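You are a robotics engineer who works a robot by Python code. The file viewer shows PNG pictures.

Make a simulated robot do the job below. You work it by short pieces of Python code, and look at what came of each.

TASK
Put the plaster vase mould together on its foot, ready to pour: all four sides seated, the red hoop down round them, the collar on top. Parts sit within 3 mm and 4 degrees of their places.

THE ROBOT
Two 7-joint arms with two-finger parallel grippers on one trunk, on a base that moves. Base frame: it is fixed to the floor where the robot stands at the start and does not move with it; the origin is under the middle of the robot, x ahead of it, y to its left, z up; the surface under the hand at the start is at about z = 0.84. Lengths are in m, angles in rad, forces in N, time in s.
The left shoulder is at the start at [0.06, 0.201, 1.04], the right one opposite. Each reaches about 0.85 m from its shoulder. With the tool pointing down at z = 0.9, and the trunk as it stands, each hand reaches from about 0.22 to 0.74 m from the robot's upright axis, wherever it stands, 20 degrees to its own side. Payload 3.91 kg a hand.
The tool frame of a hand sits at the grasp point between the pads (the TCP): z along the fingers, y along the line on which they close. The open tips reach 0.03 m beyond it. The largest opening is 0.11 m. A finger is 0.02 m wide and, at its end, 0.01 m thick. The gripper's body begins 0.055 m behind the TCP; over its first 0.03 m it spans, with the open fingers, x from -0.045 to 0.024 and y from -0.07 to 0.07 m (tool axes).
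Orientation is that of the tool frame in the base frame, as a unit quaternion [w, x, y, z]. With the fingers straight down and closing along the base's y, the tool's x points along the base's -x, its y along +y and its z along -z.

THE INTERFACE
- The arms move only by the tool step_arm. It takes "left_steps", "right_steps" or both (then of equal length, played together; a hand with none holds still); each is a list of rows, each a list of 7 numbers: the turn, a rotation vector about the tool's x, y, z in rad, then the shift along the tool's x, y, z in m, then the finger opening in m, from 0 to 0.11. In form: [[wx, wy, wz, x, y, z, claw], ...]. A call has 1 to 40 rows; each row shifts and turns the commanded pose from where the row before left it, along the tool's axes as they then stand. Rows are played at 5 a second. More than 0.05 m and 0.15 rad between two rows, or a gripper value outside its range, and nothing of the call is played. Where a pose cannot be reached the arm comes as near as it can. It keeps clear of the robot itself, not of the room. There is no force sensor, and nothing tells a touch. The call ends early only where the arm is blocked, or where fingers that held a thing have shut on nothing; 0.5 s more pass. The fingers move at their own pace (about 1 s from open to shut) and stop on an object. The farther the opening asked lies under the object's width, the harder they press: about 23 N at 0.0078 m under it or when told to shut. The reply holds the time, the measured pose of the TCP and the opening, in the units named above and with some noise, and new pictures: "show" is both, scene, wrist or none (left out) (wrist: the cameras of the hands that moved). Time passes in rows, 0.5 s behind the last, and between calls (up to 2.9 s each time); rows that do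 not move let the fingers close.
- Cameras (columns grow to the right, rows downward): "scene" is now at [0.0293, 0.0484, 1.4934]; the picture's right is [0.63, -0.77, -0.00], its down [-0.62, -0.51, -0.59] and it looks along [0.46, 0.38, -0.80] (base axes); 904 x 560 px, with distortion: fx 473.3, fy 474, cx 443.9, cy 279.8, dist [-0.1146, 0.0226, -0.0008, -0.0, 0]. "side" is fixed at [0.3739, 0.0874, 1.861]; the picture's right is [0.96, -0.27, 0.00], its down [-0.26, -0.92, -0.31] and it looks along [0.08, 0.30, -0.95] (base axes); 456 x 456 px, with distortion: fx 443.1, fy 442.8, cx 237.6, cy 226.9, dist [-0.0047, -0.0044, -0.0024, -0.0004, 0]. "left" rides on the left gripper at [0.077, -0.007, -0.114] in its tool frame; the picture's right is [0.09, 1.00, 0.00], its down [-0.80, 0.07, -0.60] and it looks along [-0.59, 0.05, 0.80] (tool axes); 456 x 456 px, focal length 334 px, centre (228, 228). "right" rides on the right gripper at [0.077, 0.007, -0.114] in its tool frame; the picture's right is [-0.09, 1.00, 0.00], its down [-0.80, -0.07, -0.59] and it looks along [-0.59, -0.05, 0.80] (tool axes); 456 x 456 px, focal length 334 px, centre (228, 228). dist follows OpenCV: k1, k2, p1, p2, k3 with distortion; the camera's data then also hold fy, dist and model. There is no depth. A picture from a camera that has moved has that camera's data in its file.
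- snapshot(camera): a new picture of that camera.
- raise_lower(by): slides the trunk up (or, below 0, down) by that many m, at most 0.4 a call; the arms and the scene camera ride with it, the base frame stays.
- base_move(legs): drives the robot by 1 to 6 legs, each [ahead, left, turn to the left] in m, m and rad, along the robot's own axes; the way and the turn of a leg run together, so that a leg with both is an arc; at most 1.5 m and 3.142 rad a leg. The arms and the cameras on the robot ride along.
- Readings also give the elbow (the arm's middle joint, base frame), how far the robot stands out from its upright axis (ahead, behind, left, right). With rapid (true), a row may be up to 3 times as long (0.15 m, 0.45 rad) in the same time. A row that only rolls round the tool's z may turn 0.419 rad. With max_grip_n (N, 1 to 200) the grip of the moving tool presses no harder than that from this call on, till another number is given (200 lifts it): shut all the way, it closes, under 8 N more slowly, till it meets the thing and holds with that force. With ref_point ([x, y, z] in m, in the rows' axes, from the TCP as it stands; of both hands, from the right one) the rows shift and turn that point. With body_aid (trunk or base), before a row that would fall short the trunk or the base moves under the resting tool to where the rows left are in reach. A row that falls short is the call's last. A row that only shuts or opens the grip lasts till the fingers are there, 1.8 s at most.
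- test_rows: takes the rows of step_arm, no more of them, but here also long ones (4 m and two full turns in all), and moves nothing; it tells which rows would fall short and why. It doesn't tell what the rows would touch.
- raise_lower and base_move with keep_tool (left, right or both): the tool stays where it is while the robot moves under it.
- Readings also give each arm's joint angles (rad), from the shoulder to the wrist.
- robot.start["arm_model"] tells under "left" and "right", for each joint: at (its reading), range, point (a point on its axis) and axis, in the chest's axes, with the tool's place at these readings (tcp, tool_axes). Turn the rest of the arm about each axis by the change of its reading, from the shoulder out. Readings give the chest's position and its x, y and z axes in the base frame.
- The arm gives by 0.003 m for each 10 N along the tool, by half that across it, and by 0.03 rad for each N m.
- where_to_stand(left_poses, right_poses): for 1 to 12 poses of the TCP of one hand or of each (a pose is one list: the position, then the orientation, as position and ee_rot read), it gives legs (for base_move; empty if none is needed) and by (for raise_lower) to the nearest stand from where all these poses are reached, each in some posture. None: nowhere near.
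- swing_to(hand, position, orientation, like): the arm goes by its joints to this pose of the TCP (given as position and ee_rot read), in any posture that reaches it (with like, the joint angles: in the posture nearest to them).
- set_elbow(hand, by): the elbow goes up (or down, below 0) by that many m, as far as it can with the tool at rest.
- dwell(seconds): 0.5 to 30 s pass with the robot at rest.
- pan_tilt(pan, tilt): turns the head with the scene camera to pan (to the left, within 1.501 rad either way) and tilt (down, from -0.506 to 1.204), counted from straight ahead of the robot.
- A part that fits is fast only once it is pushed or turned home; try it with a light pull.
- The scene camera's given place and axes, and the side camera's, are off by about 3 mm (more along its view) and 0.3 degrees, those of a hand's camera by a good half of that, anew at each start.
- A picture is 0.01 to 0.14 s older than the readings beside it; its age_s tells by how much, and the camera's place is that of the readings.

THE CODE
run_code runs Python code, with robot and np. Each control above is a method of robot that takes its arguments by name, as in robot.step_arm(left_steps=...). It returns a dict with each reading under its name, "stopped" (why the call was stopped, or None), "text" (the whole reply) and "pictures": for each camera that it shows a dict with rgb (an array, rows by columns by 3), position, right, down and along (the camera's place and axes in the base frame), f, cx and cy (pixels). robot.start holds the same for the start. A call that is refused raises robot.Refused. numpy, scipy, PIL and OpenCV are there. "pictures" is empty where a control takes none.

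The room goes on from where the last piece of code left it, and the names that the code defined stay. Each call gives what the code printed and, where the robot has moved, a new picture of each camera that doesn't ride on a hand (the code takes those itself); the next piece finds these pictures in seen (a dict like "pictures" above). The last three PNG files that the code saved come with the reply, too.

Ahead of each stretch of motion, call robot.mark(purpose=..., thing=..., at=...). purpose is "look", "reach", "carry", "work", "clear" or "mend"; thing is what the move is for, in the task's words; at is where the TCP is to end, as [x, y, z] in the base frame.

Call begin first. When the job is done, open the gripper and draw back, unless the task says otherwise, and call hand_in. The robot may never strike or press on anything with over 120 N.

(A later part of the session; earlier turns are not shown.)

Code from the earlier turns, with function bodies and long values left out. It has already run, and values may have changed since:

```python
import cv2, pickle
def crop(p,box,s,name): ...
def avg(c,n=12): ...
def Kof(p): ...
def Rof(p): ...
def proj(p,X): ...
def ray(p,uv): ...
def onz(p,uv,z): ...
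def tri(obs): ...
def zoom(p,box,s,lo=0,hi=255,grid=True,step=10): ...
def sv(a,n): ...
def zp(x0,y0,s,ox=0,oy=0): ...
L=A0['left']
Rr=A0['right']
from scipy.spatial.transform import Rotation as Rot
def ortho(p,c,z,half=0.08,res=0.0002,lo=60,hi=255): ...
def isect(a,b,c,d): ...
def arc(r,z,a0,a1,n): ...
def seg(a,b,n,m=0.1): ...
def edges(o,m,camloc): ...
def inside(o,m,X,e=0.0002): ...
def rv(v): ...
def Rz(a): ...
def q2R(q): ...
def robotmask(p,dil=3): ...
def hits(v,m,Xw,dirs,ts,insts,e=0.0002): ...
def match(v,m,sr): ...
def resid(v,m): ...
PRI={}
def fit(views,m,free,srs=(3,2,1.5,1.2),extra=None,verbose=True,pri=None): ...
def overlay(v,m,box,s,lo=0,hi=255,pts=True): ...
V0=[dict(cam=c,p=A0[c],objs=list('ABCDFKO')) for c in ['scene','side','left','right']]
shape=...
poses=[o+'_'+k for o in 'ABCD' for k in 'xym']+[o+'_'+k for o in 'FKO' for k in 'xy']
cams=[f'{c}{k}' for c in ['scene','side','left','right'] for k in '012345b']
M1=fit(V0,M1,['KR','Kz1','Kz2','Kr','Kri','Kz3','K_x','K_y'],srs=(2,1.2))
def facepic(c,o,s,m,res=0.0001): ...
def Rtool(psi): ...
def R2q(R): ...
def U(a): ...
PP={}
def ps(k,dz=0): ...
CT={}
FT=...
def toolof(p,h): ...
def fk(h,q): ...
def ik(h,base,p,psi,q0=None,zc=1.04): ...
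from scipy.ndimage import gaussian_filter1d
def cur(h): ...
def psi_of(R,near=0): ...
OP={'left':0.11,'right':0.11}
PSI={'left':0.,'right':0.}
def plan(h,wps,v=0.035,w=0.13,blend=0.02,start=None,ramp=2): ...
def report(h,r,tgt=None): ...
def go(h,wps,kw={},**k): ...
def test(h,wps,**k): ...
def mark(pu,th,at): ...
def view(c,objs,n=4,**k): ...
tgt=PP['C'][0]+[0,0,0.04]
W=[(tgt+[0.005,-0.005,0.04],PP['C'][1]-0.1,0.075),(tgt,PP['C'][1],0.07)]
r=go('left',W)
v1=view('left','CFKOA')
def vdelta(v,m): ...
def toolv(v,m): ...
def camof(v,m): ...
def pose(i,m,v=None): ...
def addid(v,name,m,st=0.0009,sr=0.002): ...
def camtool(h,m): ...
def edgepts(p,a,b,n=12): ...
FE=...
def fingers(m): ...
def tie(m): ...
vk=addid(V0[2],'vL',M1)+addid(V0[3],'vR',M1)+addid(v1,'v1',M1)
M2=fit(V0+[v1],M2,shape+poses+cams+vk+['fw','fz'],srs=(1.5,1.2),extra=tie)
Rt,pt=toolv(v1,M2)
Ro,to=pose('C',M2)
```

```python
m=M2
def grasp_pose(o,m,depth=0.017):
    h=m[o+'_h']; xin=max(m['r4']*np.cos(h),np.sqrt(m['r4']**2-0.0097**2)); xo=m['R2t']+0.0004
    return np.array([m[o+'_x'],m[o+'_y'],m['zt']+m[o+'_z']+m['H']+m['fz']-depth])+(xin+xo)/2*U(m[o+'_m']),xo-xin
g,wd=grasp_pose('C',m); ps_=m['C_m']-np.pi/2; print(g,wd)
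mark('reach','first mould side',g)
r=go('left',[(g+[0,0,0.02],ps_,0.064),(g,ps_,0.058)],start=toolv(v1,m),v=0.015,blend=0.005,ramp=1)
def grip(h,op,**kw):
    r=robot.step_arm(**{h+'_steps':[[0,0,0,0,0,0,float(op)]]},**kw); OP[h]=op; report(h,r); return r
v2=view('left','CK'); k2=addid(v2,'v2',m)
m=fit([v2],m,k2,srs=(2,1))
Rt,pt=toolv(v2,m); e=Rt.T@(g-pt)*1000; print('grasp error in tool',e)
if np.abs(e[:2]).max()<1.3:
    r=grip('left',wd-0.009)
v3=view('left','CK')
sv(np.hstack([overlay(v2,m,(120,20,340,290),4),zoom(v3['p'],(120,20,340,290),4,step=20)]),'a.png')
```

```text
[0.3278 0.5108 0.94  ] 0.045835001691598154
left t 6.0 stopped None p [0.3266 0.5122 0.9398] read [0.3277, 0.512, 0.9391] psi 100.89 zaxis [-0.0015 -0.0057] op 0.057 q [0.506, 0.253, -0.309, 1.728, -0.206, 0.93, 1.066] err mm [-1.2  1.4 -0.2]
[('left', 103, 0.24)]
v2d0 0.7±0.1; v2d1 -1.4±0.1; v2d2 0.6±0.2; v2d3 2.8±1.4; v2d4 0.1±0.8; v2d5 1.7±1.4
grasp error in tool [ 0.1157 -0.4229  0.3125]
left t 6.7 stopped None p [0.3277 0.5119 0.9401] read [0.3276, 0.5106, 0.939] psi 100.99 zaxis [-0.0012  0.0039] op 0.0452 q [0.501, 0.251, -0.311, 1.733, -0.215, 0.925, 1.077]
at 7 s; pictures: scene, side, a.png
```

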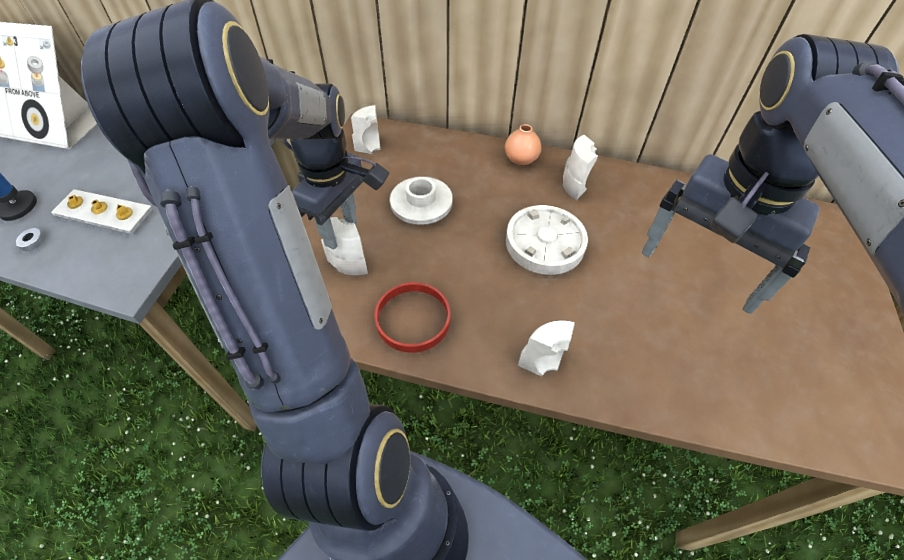

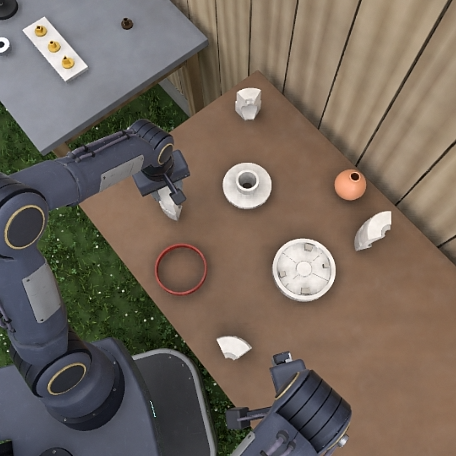

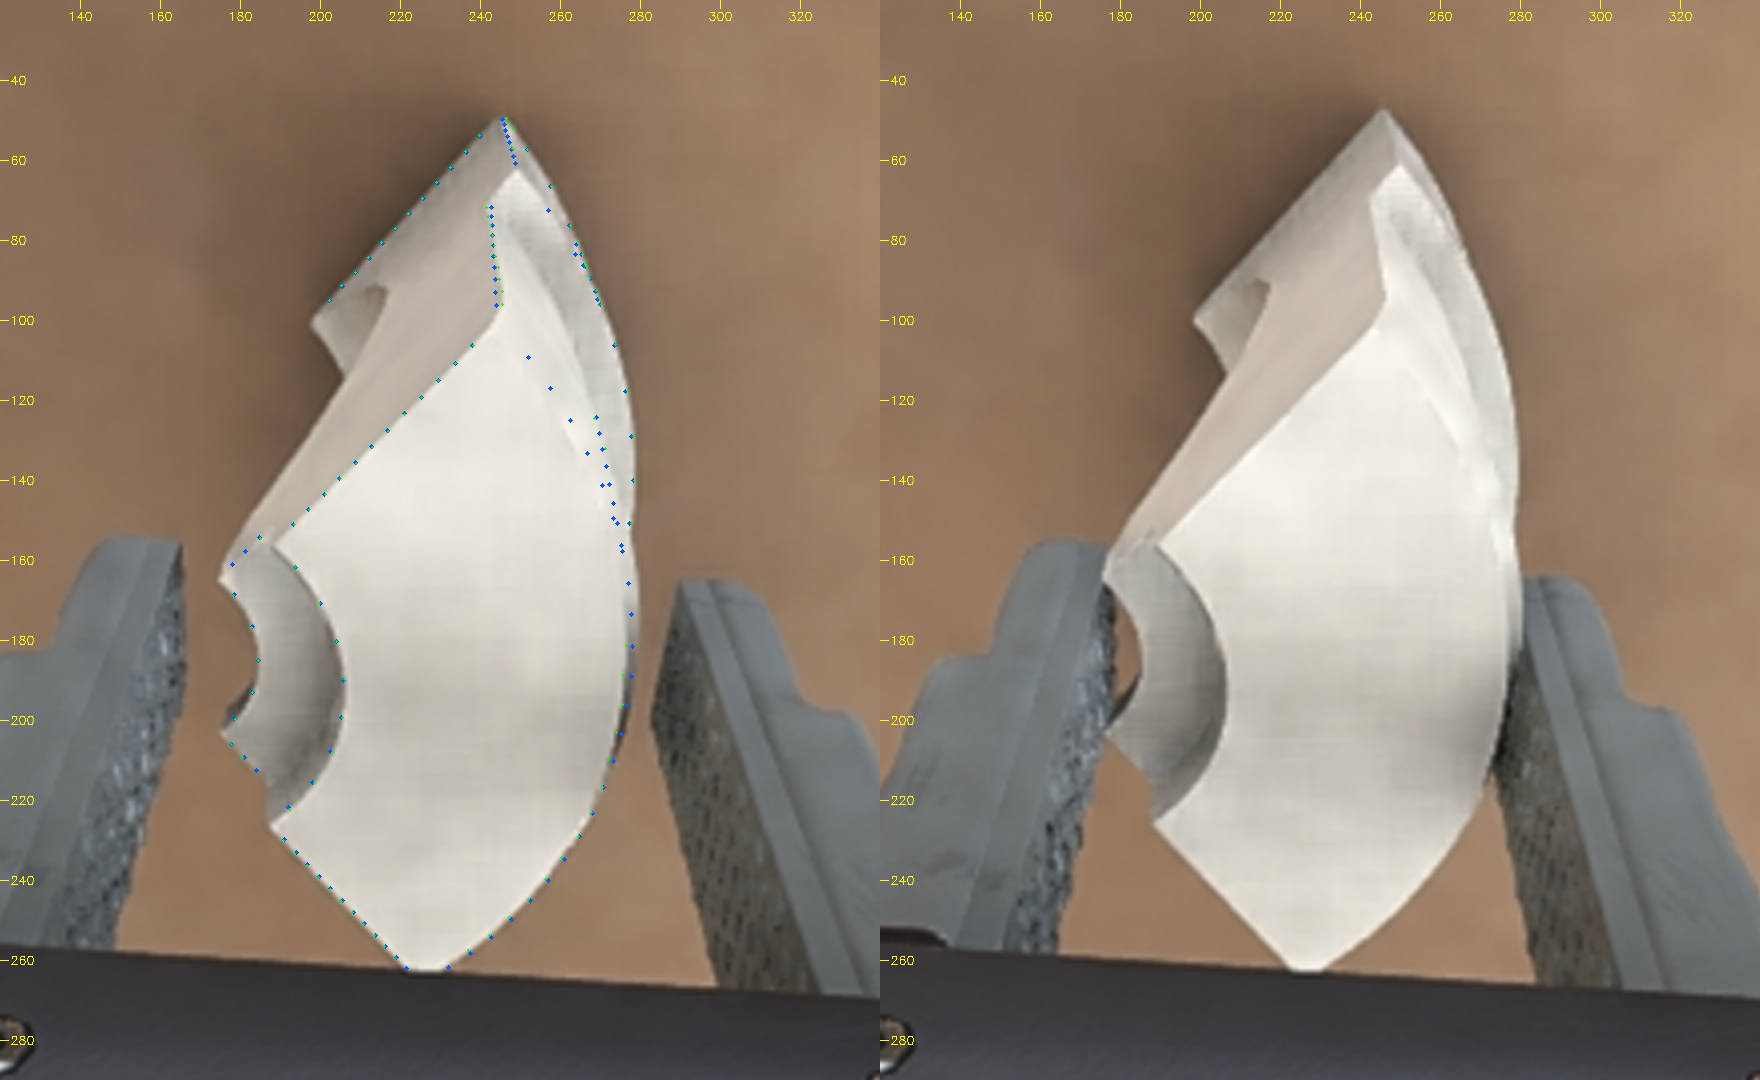

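```python
_edges0=edges; _inside0=inside
m['hc']=0.081; m['R2c']=0.0554; m['R2b']=0.0554
def edges(o,m,camloc):
    if o not in 'ABCD': return _edges0(o,m,camloc)
    E=[]; ca=np.arctan2(camloc[1],camloc[0]); cd=np.hypot(camloc[0],camloc[1])
    def limb(r0,z0,r1,z1,n):
        for s in (-1,1):
            t=ca+s*np.arccos(np.clip(r1/cd,-1,1))
            E.append(seg([r0*np.cos(t),r0*np.sin(t),z0],[r1*np.cos(t),r1*np.sin(t),z1],n))
    h=m[o+'_h'];H=m['H'];g=m['gap']
    for r,z,n in [(m['R2t'],H,24),(m['R1'],m['hs'],16),(m['R1'],0,16),(m['r3'],H,8),(m['r4'],H-m['d3'],5)]:
        E.append(arc(r,z,-h*.94,h*.94,n))
    for s in (-1,1):
        u=np.array([np.cos(h),s*np.sin(h),0]); nn=np.array([np.sin(h),-s*np.cos(h),0])*g
        Pp=lambda r,z: u*r+nn+[0,0,z]
        E+= [seg(Pp(m['r3'],H),Pp(m['R2t'],H),12),seg(Pp(m['R2c'],m['hc']),Pp(m['R2b'],m['hs']),10),seg(Pp(m['R1'],0),Pp(m['R1'],m['hs']),8),seg(Pp(m['rb'],0),Pp(m['R1'],0),12),seg(Pp(m['r4'],H-m['d3']),Pp(m['r3']-.001,H-m['d3']),3,.25),seg(Pp(m['R2b'],m['hs']),Pp(m['R1'],m['hs']),2,.35)]
    limb(m['R1'],0,m['R1'],m['hs'],6); limb(m['R2b'],m['hs'],m['R2c'],m['hc'],8)
    return np.vstack([e[0] for e in E]),np.vstack([e[1] for e in E]),np.concatenate([np.full(len(e[0]),i) for i,e in enumerate(E)])
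def inside(o,m,X,e=0.0002):
    if o not in 'ABCD': return _inside0(o,m,X,e)
    r=np.hypot(X[...,0],X[...,1]); z=X[...,2]; H=m['H'];h=m[o+'_h']
    ro=np.where(z<m['hs']-e,m['R1'],np.interp(z,[m['hs'],m['hc'],H],[m['R2b'],m['R2c'],m['R2t']]))
    ri=np.interp(z,[0,.005,.01,.02,.035,.05,.062,.07,.077,H-m['d3']-e-1e-4,H-m['d3']-e,H],[m['rb'],.02,.028,.034,.037,.034,.026,.017,m['r4'],m['r4'],m['r3']-.001,m['r3']])
    dside=X[...,0]*np.sin(h)-np.abs(X[...,1])*np.cos(h)
    return (z>e)&(z<H-e)&(r<ro-e)&(r>ri+e)&(dside>m['gap']+e)
def setpose(m,i,R,t):
    z=R[:,2]; ax=np.cross([0,0,1],z); s=np.linalg.norm(ax); w=ax/(s+1e-12)*np.arcsin(s); Y=rv(w).T@R
    m[i+'_rx'],m[i+'_ry']=w[:2]; m[i+'_m']=np.arctan2(Y[1,0],Y[0,0]); m[i+'_x'],m[i+'_y']=t[:2]; m[i+'_z']=t[2]-(0 if i.endswith('h') else m['zt'])
FL=np.diag([-1.,1,-1])
def P6(i): return [i+'_'+k for k in ['x','y','z','rx','ry','m']]
def attach(o,v,m):
    Rt,pt=toolv(v,m); G=Rt@FL; R,t=pose(o,m); setpose(m,o+'h',G.T@R,G.T@(t-pt))
def tool_for(i,m,R,t):
    Rl=rv([m[i+'_rx'],m[i+'_ry'],0])@Rz(m[i+'_m']); G=R@Rl.T
    return t-G@np.array([m[i+'_x'],m[i+'_y'],m[i+'_z']]),G@FL
def slotang(o,m): return dict(C=(m['l0']+m['l1'])/2,D=(m['l1']+m['l2'])/2,B=(m['l2']+m['l3']+2*np.pi)/2,A=(m['l3']+m['l0'])/2)[o]+m['F_m']
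def seat(o,m,dz=0,dr=0):
    a=slotang(o,m); return tool_for(o+'h',m,Rz(a),np.array([m['F_x'],m['F_y'],m['zt']+m['F_z']+m['fl']+dz])+dr*U(a))
addid(v3,'v3',m,sr=0.003); attach('C',v2,m); v3['objs']=['Ch']
m=fit([v3],m,P6('Ch'),srs=(1.5,1))
p1,R1_=seat('C',m,0.016,0.001); R0,p0=cur('left')
W=[(p0+[0,0,0.035],R0,None),(p0+[0.025,-0.025,0.065],None,None),(p1+[-0.01,0.01,0.025],R1_,None),(p1,R1_,None)]
test('left',W,blend=0.012)
mark('carry','first mould side',seat('C',m)[0])
r=go('left',W,blend=0.012)
v4=view('left',['Ch','F','B','K','D']); k4=addid(v4,'v4',m,sr=0.003)
s4=view('scene',['Ch','F','B','K','D','O','A'],hv=v4); d4=view('side',['Ch','F','B','K','D','O','A'],hv=v4)
sv(overlay(v4,m,(0,0,456,300),3.5),'a.png'); sv(overlay(s4,m,(480,130,620,290),7),'b.png')
```

```text
[('left', 92, 0.21)]
Ch_x -0.9±0.1; Ch_y -31.9±0.1; Ch_z -101.1±0.2; Ch_rx 0.02±0.09; Ch_ry 0.58±0.12; Ch_m 89.82±0.11
20 rows: every row is in reach
left t 11.2 stopped None p [0.59   0.2947 0.979 ] read [0.5914, 0.2959, 0.9775] psi -14.39 zaxis [ 0.008  -0.0043] op 0.0452 q [0.162, 0.742, 0.171, 1.1, -0.478, 1.312, -0.168] err mm [-2.6 -1.1  2.4]
at 11 s; pictures: scene, side, a.png, b.png
```

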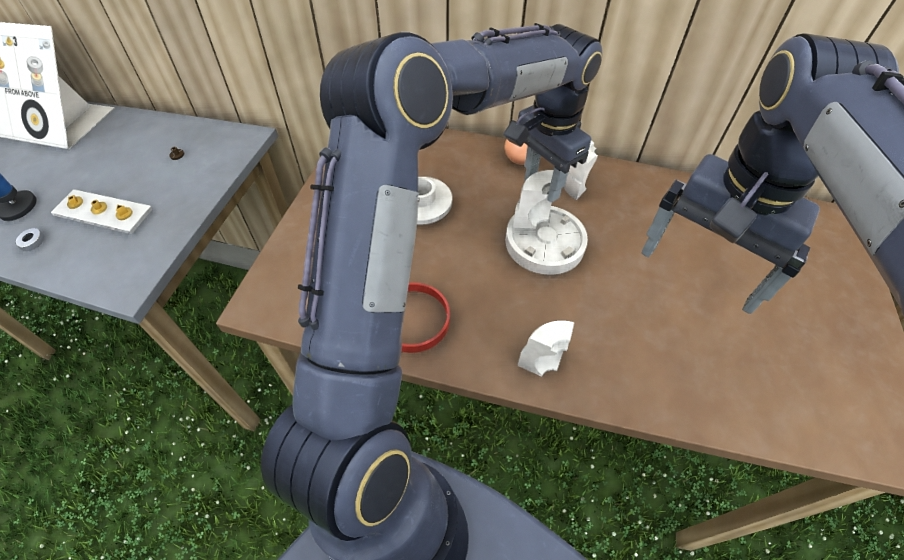

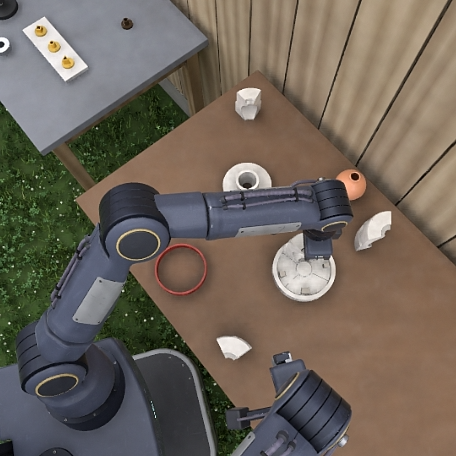

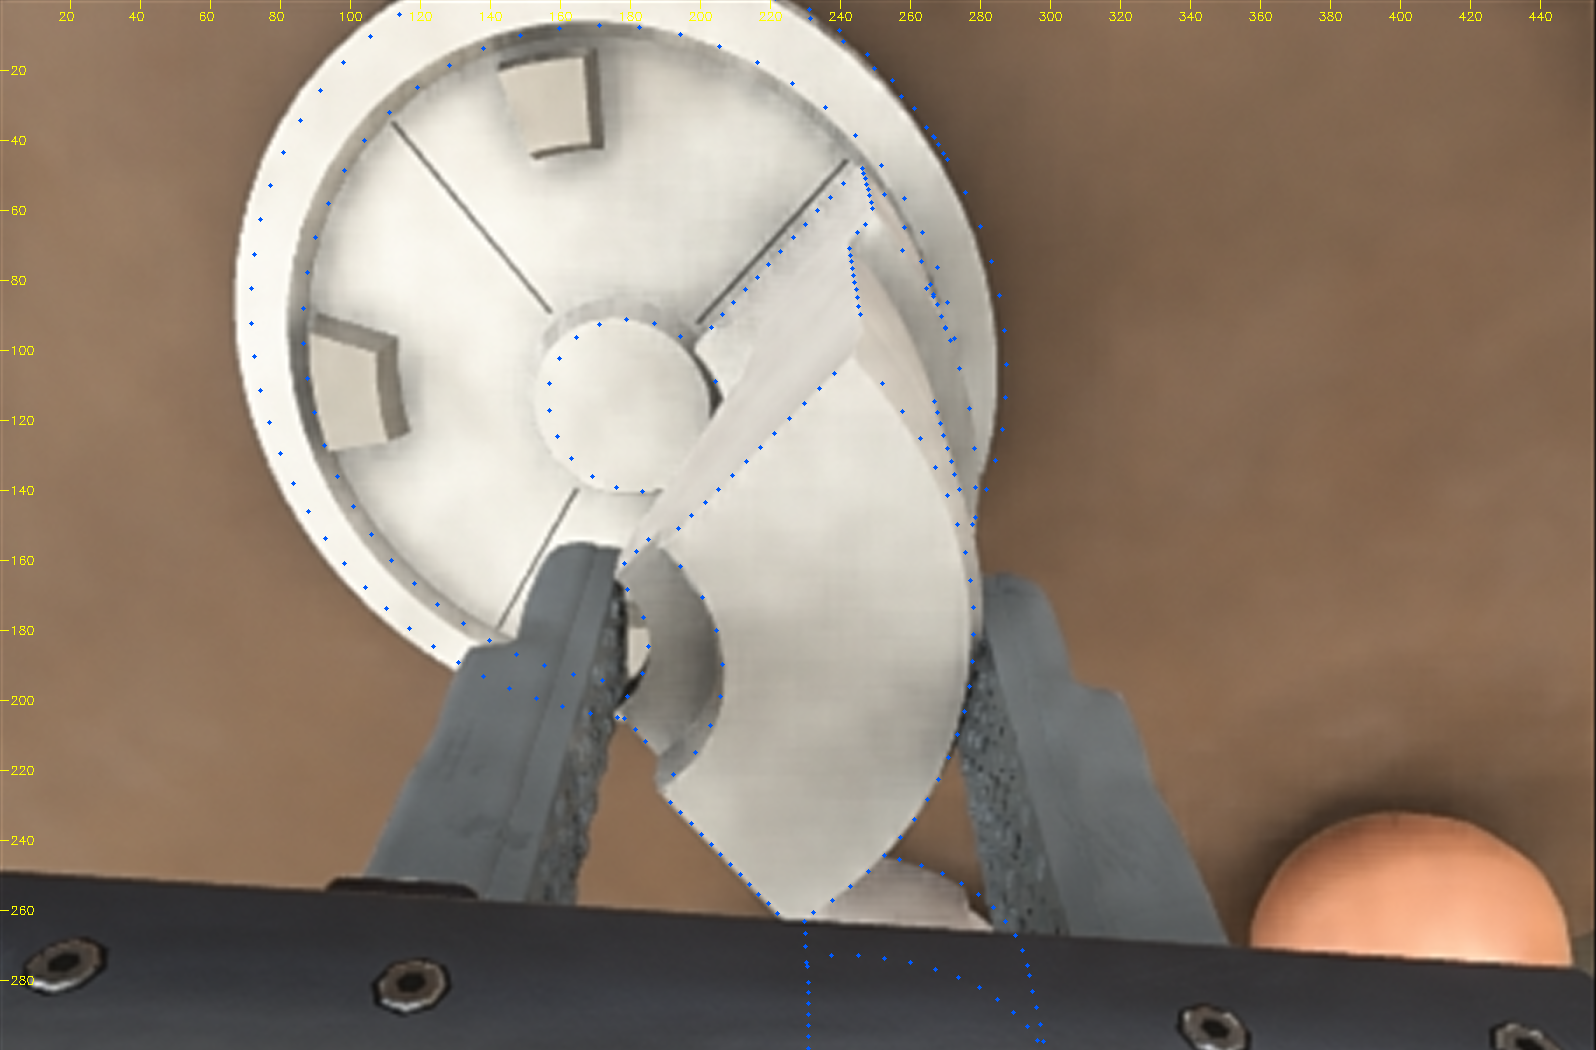

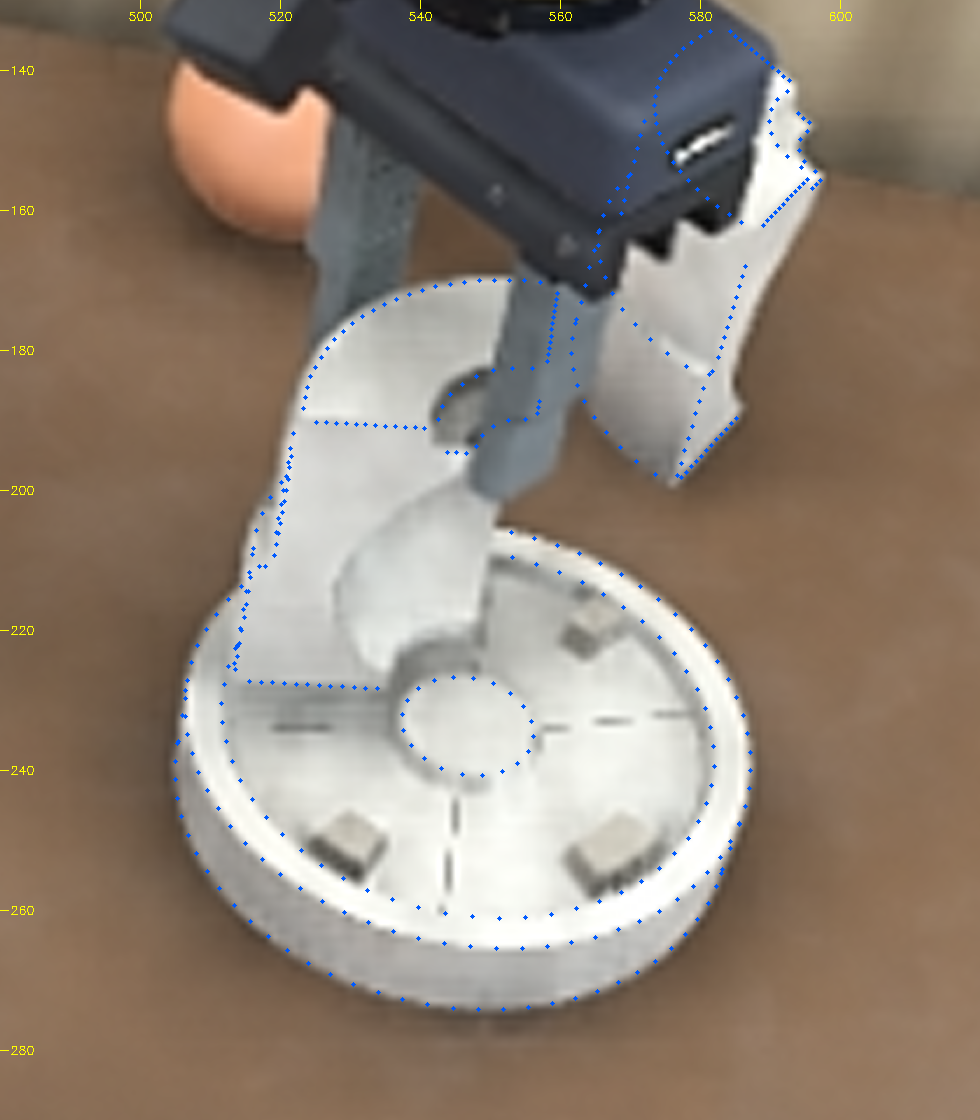

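```python
def findlines(v,m,keys=('l0','l1','l2','l3'),sr=3):
    q=camof(v,m); R,t=pose('F',m,v); out=[]; lum=q['rgbf'].mean(2).astype(np.float32)
    if 'mask' not in v: v['mask']=robotmask(q)
    for k in keys:
        X=(np.linspace(.024,.056,6)[:,None]*U(m[k])+[0,0,m['fl']+.0003])@R.T+t; uv=proj(q,X); d=uv[-1]-uv[0]; d/=np.linalg.norm(d); n=np.array([-d[1],d[0]])
        dc=q['position']-X; dc/=np.linalg.norm(dc,axis=1)[:,None]; ok=~hits(v,m,X,dc,np.arange(.001,.2,.001),v['objs'],-0.0008*0)
        pts=[]
        for u,o_ in zip(uv,ok):
            if not o_ or u.min()<6 or u.max()>449 or v['mask'][int(u[1]),int(u[0])]: continue
            ts=np.arange(-sr-2,sr+2.01,.1); Q=u+n*ts[:,None,None]+d*np.linspace(-3,3,7)[None,:,None]
            pr=cv2.remap(lum,Q[...,0].astype(np.float32),Q[...,1].astype(np.float32),cv2.INTER_CUBIC).mean(1)
            sc=np.minimum(pr[:-40],pr[40:])-pr[20:-20]; j=sc.argmax()
            if sc[j]>20 and abs(pr[j]-pr[j+40])<15: pts.append(u+n*ts[j+20])
        if pts: out.append((k,pts))
    v['lines']=out; return [(k,len(p)) for k,p in out]
ks4=addid(s4,'s4',m,st=0.0005,sr=0.001)
m=fit([v4],m,k4,srs=(3,2),verbose=False); print(findlines(v4,m))
for v in (V0[2],V0[3],v1,v2):
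    for j in (3,4,5): PRI[v['id']+'d%d'%j]=(0,0.003)
r4_=view('right',['Ch','F','D'],hv=v4); r4_['tool']['right']=toolof(r4_['p'],'right'); kr4=addid(r4_,'r4',m,sr=0.003)
d4['fit']=['F','B','D','A']; s4['fit']=['Ch','F','D']
allv=V0+[v1,v2,v4,s4,d4,r4_]
m=fit([r4_],m,kr4,srs=(2,1),verbose=False)
m=fit(allv,m,shape+['R2c']+poses+cams+vk+k2+k4+ks4+kr4+['fw','fz']+P6('Ch'),srs=(1.3,1.0),extra=tie)
Rt,pt=toolv(v4,m); ps_,Rs_=seat('C',m); print('to seat',(ps_-pt)*1000,np.degrees(Rot.from_matrix(Rs_@Rt.T).as_rotvec()))
sv(overlay(v4,m,(40,0,340,280),4.5),'a.png'); sv(overlay(r4_,m,(300,0,456,250),4),'b.png')
```

```text
[('l1', 5), ('l2', 6), ('l3', 5)]
[('scene', 835, 0.14), ('side', 755, 0.16), ('left', 363, 0.11), ('right', 99, 0.14), ('left', 126, 0.1), ('left', 110, 0.13), ('left', 198, 0.12), ('scene', 298, 0.12), ('side', 371, 0.16), ('right', 111, 0.12)]
zt 839.8±1.1; H 88.6±0.3; hs 40.6±0.4; R1 60.2±0.2; R2b 55.2±0.2; R2t 53.6±0.2; r3 23.1±0.2; d3 7.1±0.2; r4 13.0±0.2; gap 0.2±0.2; Rf 72.2±0.2; hf 24.8±0.2; Ri 62.9±0.1; fl 19.9±0.4; rbt 17.0±0.1; hb 24.8±0.3; l0 25.30±0.22; l1 125.25±0.19; l2 207.26±0.19; l3 -42.63±0.22; KR 60.0±0.2; Kz1 5.3±0.4; Kz2 16.1±0.4; Kr 28.0±0.2; Kri 21.7±0.2; Kz3 42.4±0.4; ORo 60.0±0.2; ORi 55.5±0.2; Oh 18.6±0.5; A_h 33.97±0.12; B_h 55.05±0.12; C_h 49.98±0.09; D_h 41.01±0.10; R2c 55.3±0.2; A_x 572.2±0.8; A_y 669.6±0.9; A_m 80.81±0.43; B_x 781.5±0.9; B_y 274.6±0.7; B_m 124.79±0.29; C_x 358.8±0.5; C_y 516.8±0.6; C_m 190.84±0.12; D_x 361.7±0.5; D_y 105.2±0.6; D_m 60.64±0.20; F_x 584.3±0.6; F_y 263.7±0.5; K_x 516.7±0.6; K_y 504.2±0.6; O_x 310.1±0.4; O_y 341.9±0.5; scene0 3.4±0.9; scene1 -1.1±0.9; scene2 1.8±1.3; scene3 0.17±0.05; scene4 0.14±0.06; scene5 0.13±0.06; sceneb 0.07±0.04; side0 1.2±1.6; side1 0.1±1.7; side2 -1.1±1.6; side3 0.02±0.09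; side4 -0.10±0.09; side5 0.06±0.07; sideb 0.01±0.04; left0 0.5±0.2; left1 0.6±0.5; left2 0.9±0.7; left3 0.02±0.08; left4 0.00±0.08; left5 -0.09±0.06; leftb 0.17±0.07; right0 -0.4±0.3; right1 1.4±0.6; right2 3.1±0.7; right3 -0.13±0.10; right4 0.04±0.10; right5 0.02±0.06; rightb 0.20±0.10; vLd0 -0.1±0.5; vLd1 -0.4±0.6; vLd2 0.4±0.6; vLd3 -0.3±1.6; vLd4 0.6±1.7; vLd5 -1.1±1.4; vRd0 -1.1±0.6; vRd1 -0.1±0.6; vRd2 0.3±0.7; vRd3 1.2±1.9; vRd4 0.9±2.1; vRd5 1.4±1.7; v1d0 0.6±0.5; v1d1 0.3±0.5; v1d2 -0.5±0.5; v1d3 -0.2±2.1; v1d4 0.0±1.5; v1d5 -0.5±1.6; v2d0 0.7±0.5; v2d1 -1.3±0.5; v2d2 0.8±0.5; v2d3 2.9±2.0; v2d4 -0.4±1.5; v2d5 1.1±1.9; v4d0 0.7±0.5; v4d1 1.7±0.5; v4d2 -1.1±0.5; v4d3 1.8±2.1; v4d4 0.3±2.1; v4d5 -0.8±2.1; s4d0 0.3±0.4; s4d1 -0.0±0.4; s4d2 -0.2±0.4; s4d3 -0.2±0.7; s4d4 0.1±0.5; s4d5 0.0±0.6; r4d0 -1.1±0.6; r4d1 -0.0±0.6; r4d2 0.1±0.7; r4d3 1.1±1.9; r4d4 0.1±2.1; r4d5 2.1±1.7; fw 9.5±0.0; fz 29.1±0.8; Ch_x -0.9±0.3; Ch_y -31.7±0.3; Ch_z -101.1±1.0; Ch_rx 0.03±0.13; Ch_ry 0.53±0.18; Ch_m 89.96±0.14
to seat [  1.6359  -1.9867 -17.1065] [-0.0177 -0.0621 -0.2471]
at 11 s; pictures: a.png, b.png
```

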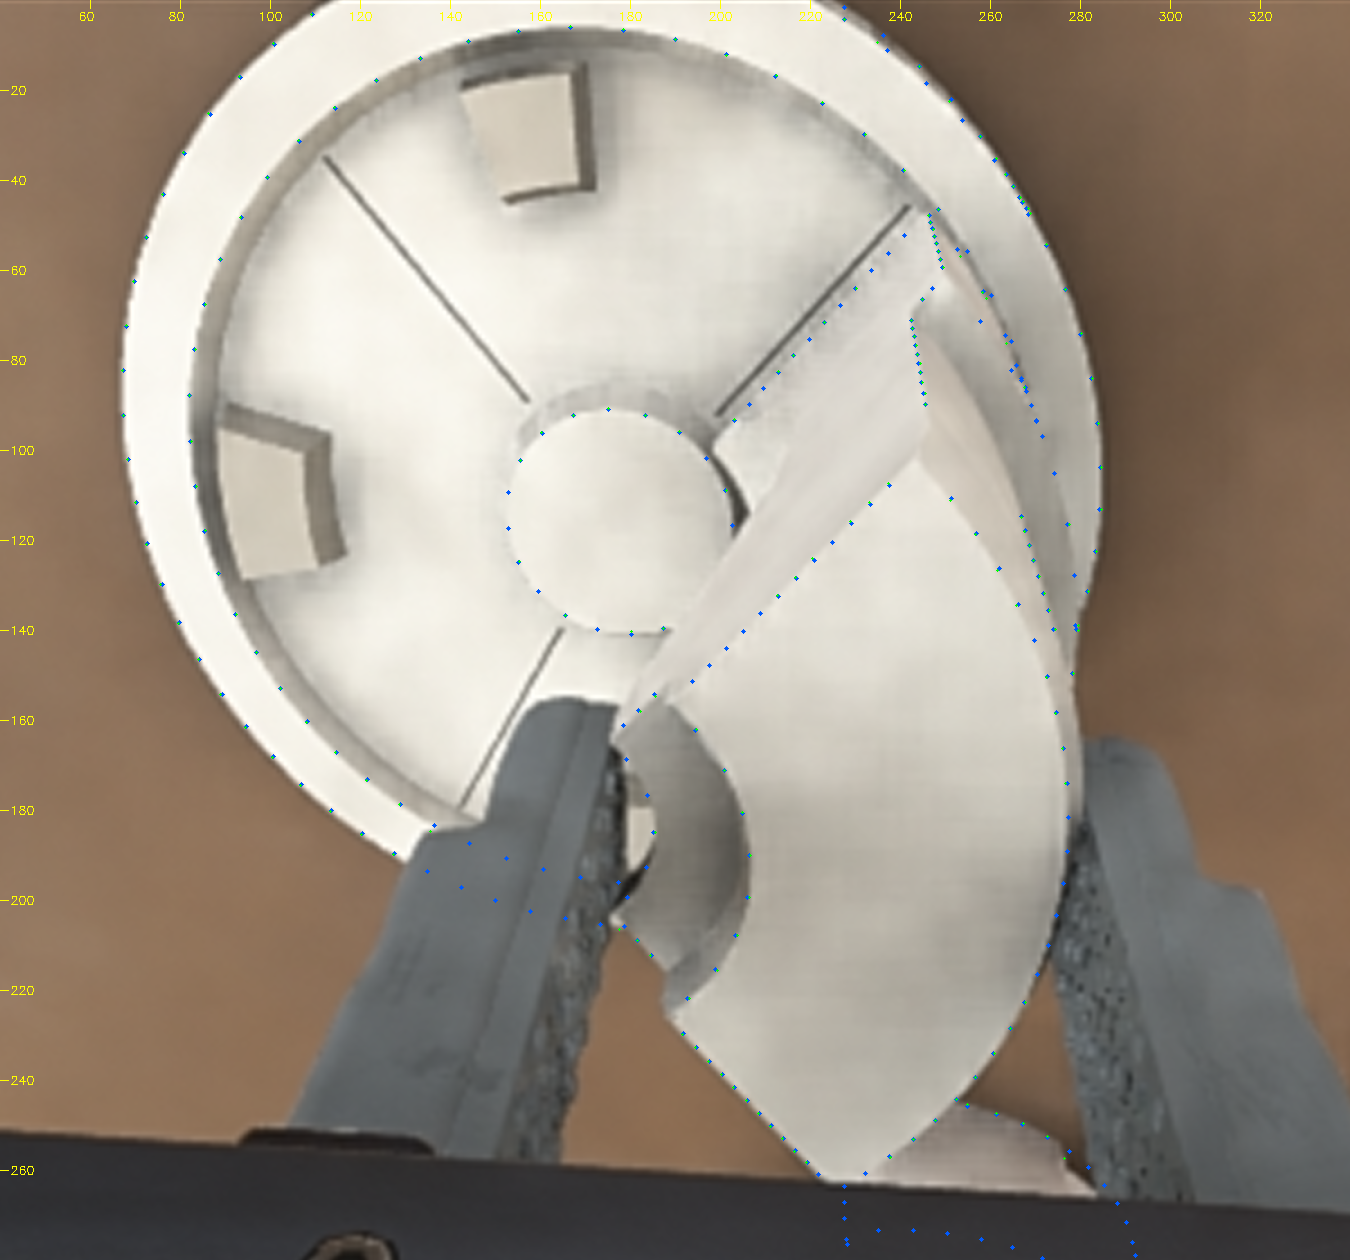

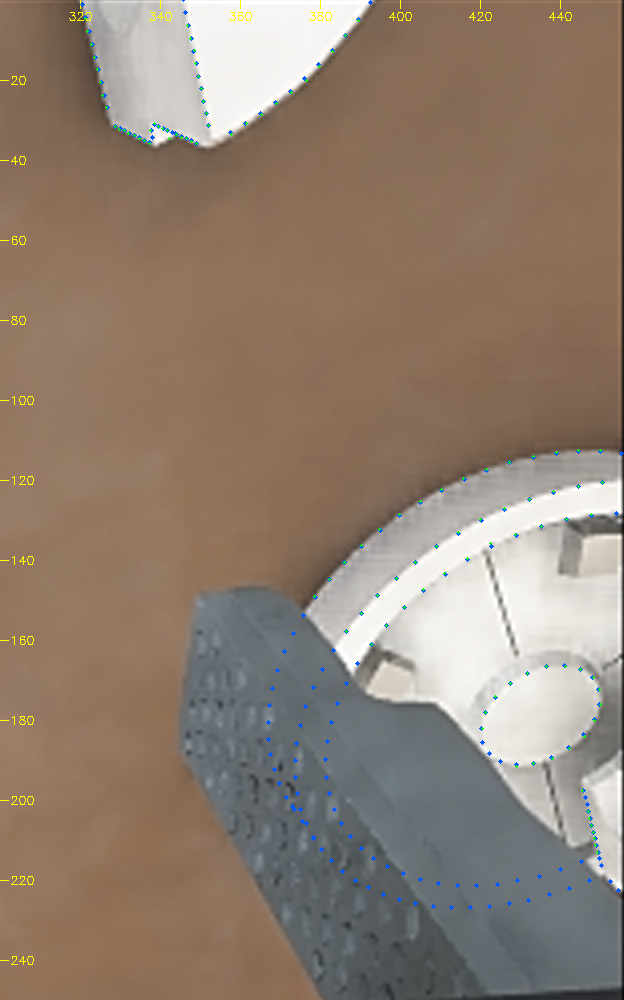

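```python
Mcal=dict(m)
cnt=[10]
def hview(h,objs,m,free=(),fitobjs=None,srs=(3,1.5,1),verbose=False,**k):
    v=view(h,objs,**k); cnt[0]+=1; ks=addid(v,'v%d'%cnt[0],m,sr=0.003); v['ks']=ks
    if fitobjs: v['fit']=fitobjs
    m.update(fit([v],m,ks,srs=srs[:2],verbose=False))
    if 'F' in objs: findlines(v,m)
    m.update(fit([v],m,ks+list(free),srs=srs[1:],verbose=verbose)); return v
def sview(objs,m,hv=None,fitobjs=None):
    v=view('scene',objs,**({'hv':hv} if hv else {})); cnt[0]+=1; v['ks']=addid(v,'s%d'%cnt[0],m,st=0.0006,sr=0.0012)
    if fitobjs: v['fit']=fitobjs
    return v
def seaterr(i,m,v=None):
    R,t=pose(i,m,v); a=slotang(i[0],m); e=Rz(a).T@(t+R@[0.04,0,0]-np.array([m['F_x'],m['F_y'],m['zt']+m['F_z']+m['fl']]))-[0.04,0,0]
    print(i,'off seat (radial, tangential, up) mm',(e*1000).round(1),'deg',np.degrees(Rot.from_matrix(Rz(a).T@R).as_rotvec()).round(2)); return e
def lower(h,o,v,m,dzs=(0.010,-0.0007),dr=0.0003):
    W=[seat(o,m,dz,dr)+(None,) for dz in dzs]
    return go(h,W,start=toolv(v,m),v=0.004,blend=0.001,ramp=1)
r=lower('left','C',v4,m)
v5=hview('left',['Ch','F','B'],m); s5=sview(['Ch','F','D'],m,v5)
m=fit([v5,s5],m,v5['ks']+s5['ks']+P6('Ch'),srs=(1.5,1))
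seaterr('Ch',m,v5)
sv(np.hstack([overlay(v5,m,(40,0,340,280),3.5),overlay(s5,m,(490,150,600,290),7)]),'a.png')
```

```text
left t 12.6 stopped None p [0.5929 0.2945 0.9631] read [0.594, 0.2938, 0.9621] psi -14.83 zaxis [ 0.0076 -0.0016] op 0.0452 q [0.166, 0.764, 0.166, 1.11, -0.483, 1.279, -0.166] err mm [ 0.6 -0.2  3.1]
[('left', 199, 0.13), ('scene', 286, 0.18)]
v11d0 -0.0±0.2; v11d1 0.0±0.2; v11d2 -1.3±0.2; v11d3 -0.3±1.9; v11d4 0.7±1.7; v11d5 3.4±1.5; s12d0 0.3±0.4; s12d1 0.0±0.4; s12d2 -0.1±0.5; s12d3 -0.0±0.8; s12d4 0.2±0.6; s12d5 -0.1±0.6; Ch_x -2.2±0.2; Ch_y -32.3±0.2; Ch_z -100.5±0.2; Ch_rx -0.42±0.13; Ch_ry 1.38±0.19; Ch_m 89.81±0.14
Ch off seat (radial, tangential, up) mm [-0.3  0.9  1.3] deg [ 0.97  0.43 -0.1 ]
at 13 s; pictures: scene, side, a.png
```

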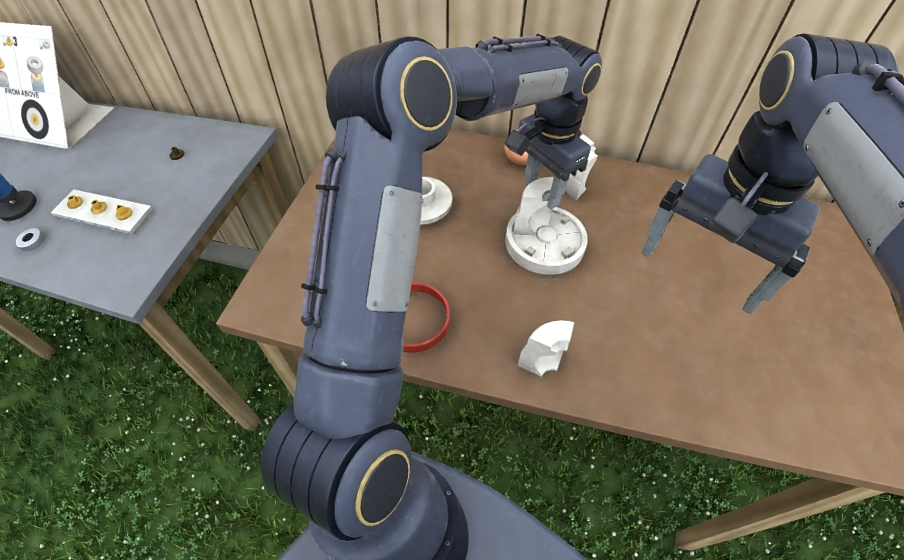

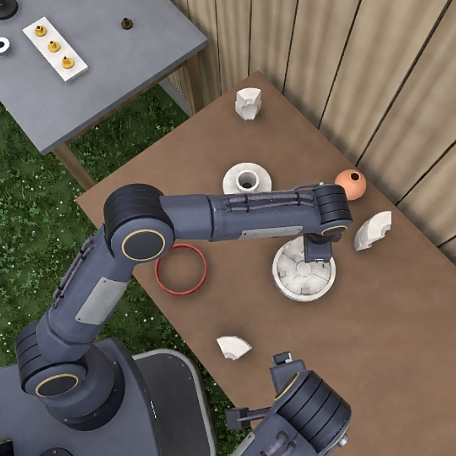

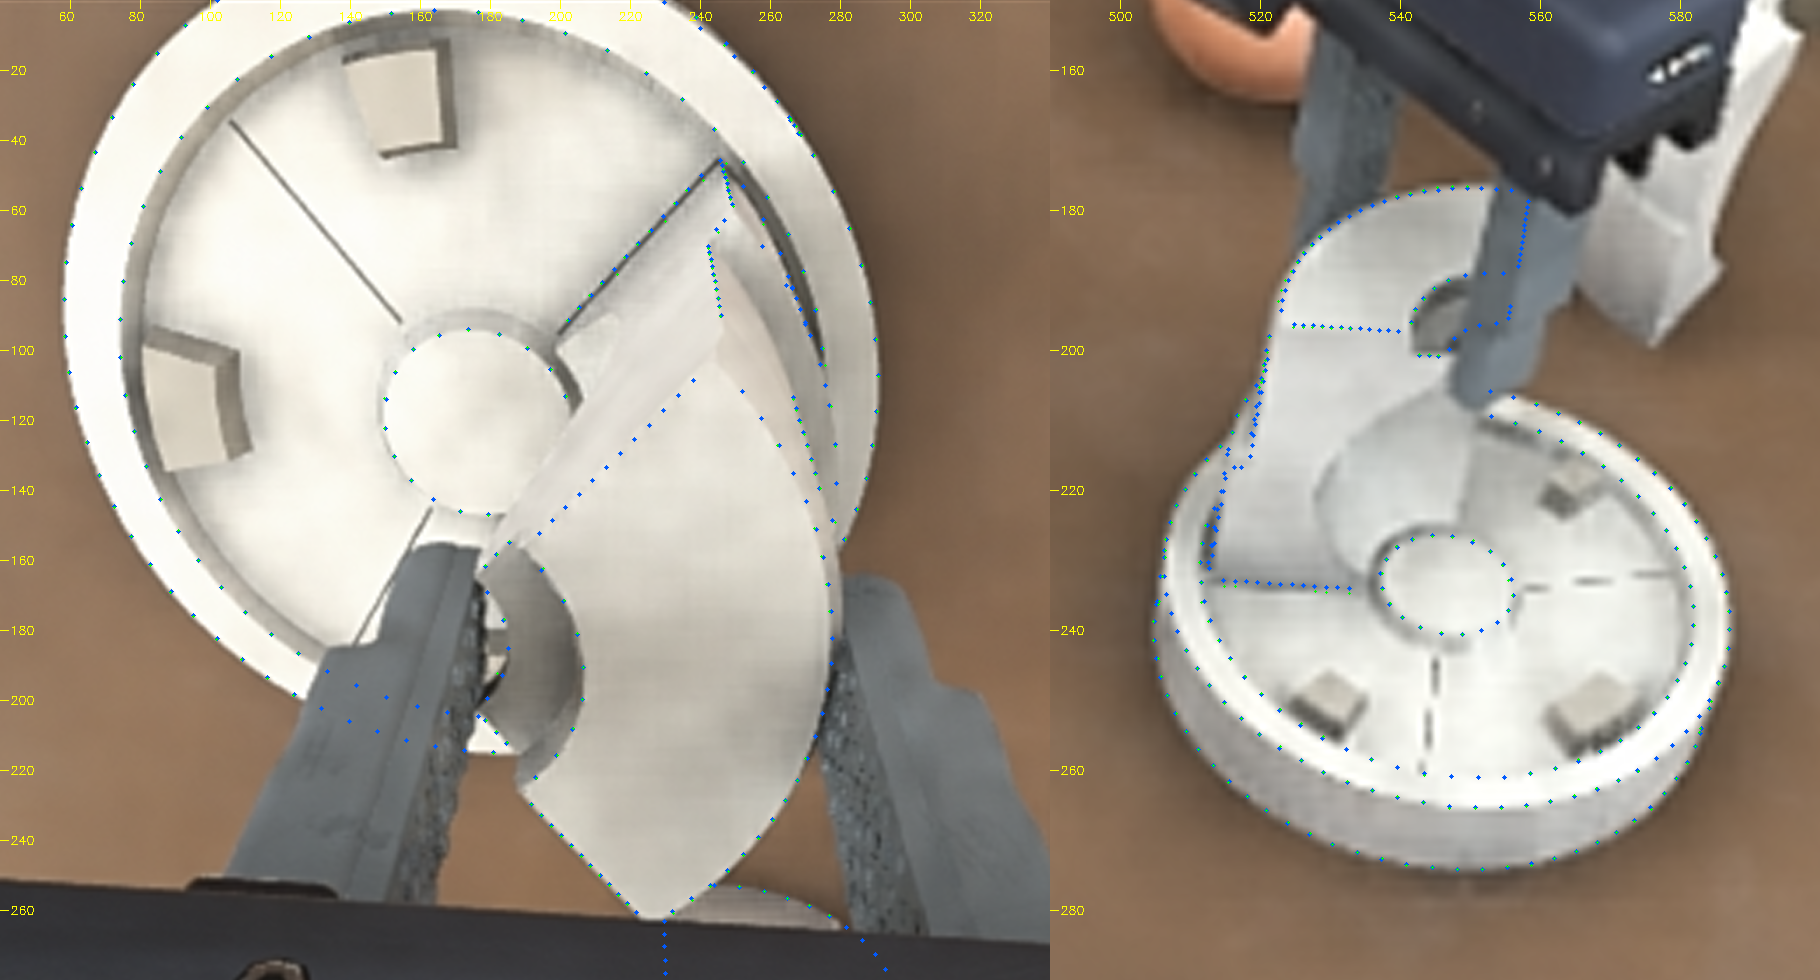

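```python
for k in P6('Ch'): m[k]=Mcal[k]
seaterr('Ch',m,v5)
r=robot.step_arm(left_steps=[[0,0,0,0,0,0.0016,OP['left']]]); report('left',r)
v6=hview('left',['Ch','F','B'],m,fitobjs=['F']); e=seaterr('Ch',m,v6)
if e[2]<0.001:
    mark('clear','first mould side',cur('left')[1]+[0,0,0.05])
    r=grip('left',0.058)
    R,t=pose('Ch',m,v6); setpose(m,'Cs',R,t)
    v7=hview('left',['Cs','F','B'],m,fitobjs=['F']); v7['fit']=['Cs','F']; s7=sview(['Cs','F','D'],m)
    m=fit([v7,s7],m,v7['ks']+s7['ks']+P6('Cs'),srs=(1.5,1)); seaterr('Cs',m)
    sv(np.hstack([overlay(v7,m,(40,0,340,280),3.5),overlay(s7,m,(490,150,600,290),7)]),'a.png')
```

```text
Ch off seat (radial, tangential, up) mm [ 0.3 -0.4  1.1] deg [ 0.12 -0.02  0.04]
left t 12.9 stopped None p [0.5931 0.2944 0.963 ] read [0.5942, 0.2937, 0.9619] psi -14.93 zaxis [ 0.0074 -0.0016] op 0.0452 q [0.166, 0.766, 0.166, 1.108, -0.483, 1.281, -0.168] 
Ch off seat (radial, tangential, up) mm [ 0.1 -0.4  1.1] deg [ 0.18 -0.09 -0.19]
at 13 s; pictures: scene, side
```

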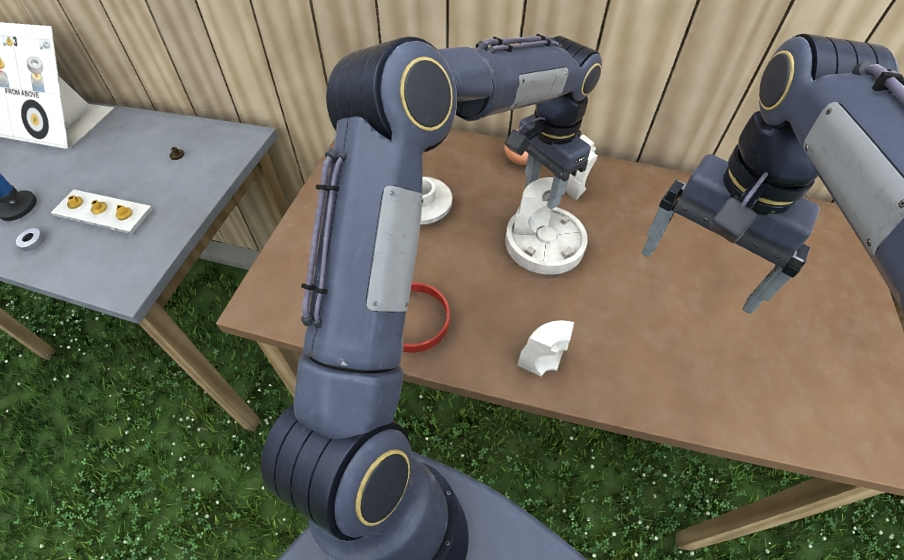

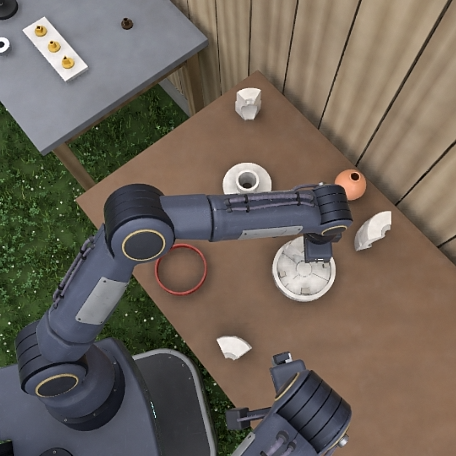

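```python
mark('clear','first mould side',cur('left')[1]+[0,0,0.05])
r=grip('left',0.058)
R,t=pose('Ch',m,v6); setpose(m,'Cs',R,t)
v7=hview('left',['Cs','F','B'],m,fitobjs=['F']); v7['fit']=['Cs','F']; s7=sview(['Cs','F','D'],m)
m=fit([v7,s7],m,v7['ks']+s7['ks']+P6('Cs'),srs=(1.5,1,.6)); seaterr('Cs',m)
sv(np.hstack([overlay(v7,m,(40,0,340,280),3.5),overlay(s7,m,(490,150,600,290),7)]),'a.png')
```

```text
left t 13.8 stopped None p [0.5921 0.2942 0.9588] read [0.5927, 0.2937, 0.9584] psi -14.82 zaxis [ 0.0103 -0.0098] op 0.0581 q [0.173, 0.764, 0.168, 1.119, -0.48, 1.265, -0.169] 
[('left', 187, 0.15), ('scene', 275, 0.12)]
v14d0 0.4±0.2; v14d1 0.3±0.2; v14d2 -0.3±0.2; v14d3 0.2±2.1; v14d4 0.4±2.1; v14d5 -0.9±1.8; s15d0 0.3±0.4; s15d1 0.1±0.4; s15d2 -0.2±0.5; s15d3 -0.1±0.8; s15d4 0.2±0.6; s15d5 0.0±0.6; Cs_x 583.1±0.2; Cs_y 263.5±0.2; Cs_z 21.3±0.3; Cs_rx 0.03±0.17; Cs_ry 1.15±0.20; Cs_m 75.11±0.19
Cs off seat (radial, tangential, up) mm [-0.4  1.   1.2] deg [ 1.12  0.27 -0.16]
at 14 s; pictures: scene, side, a.png
```

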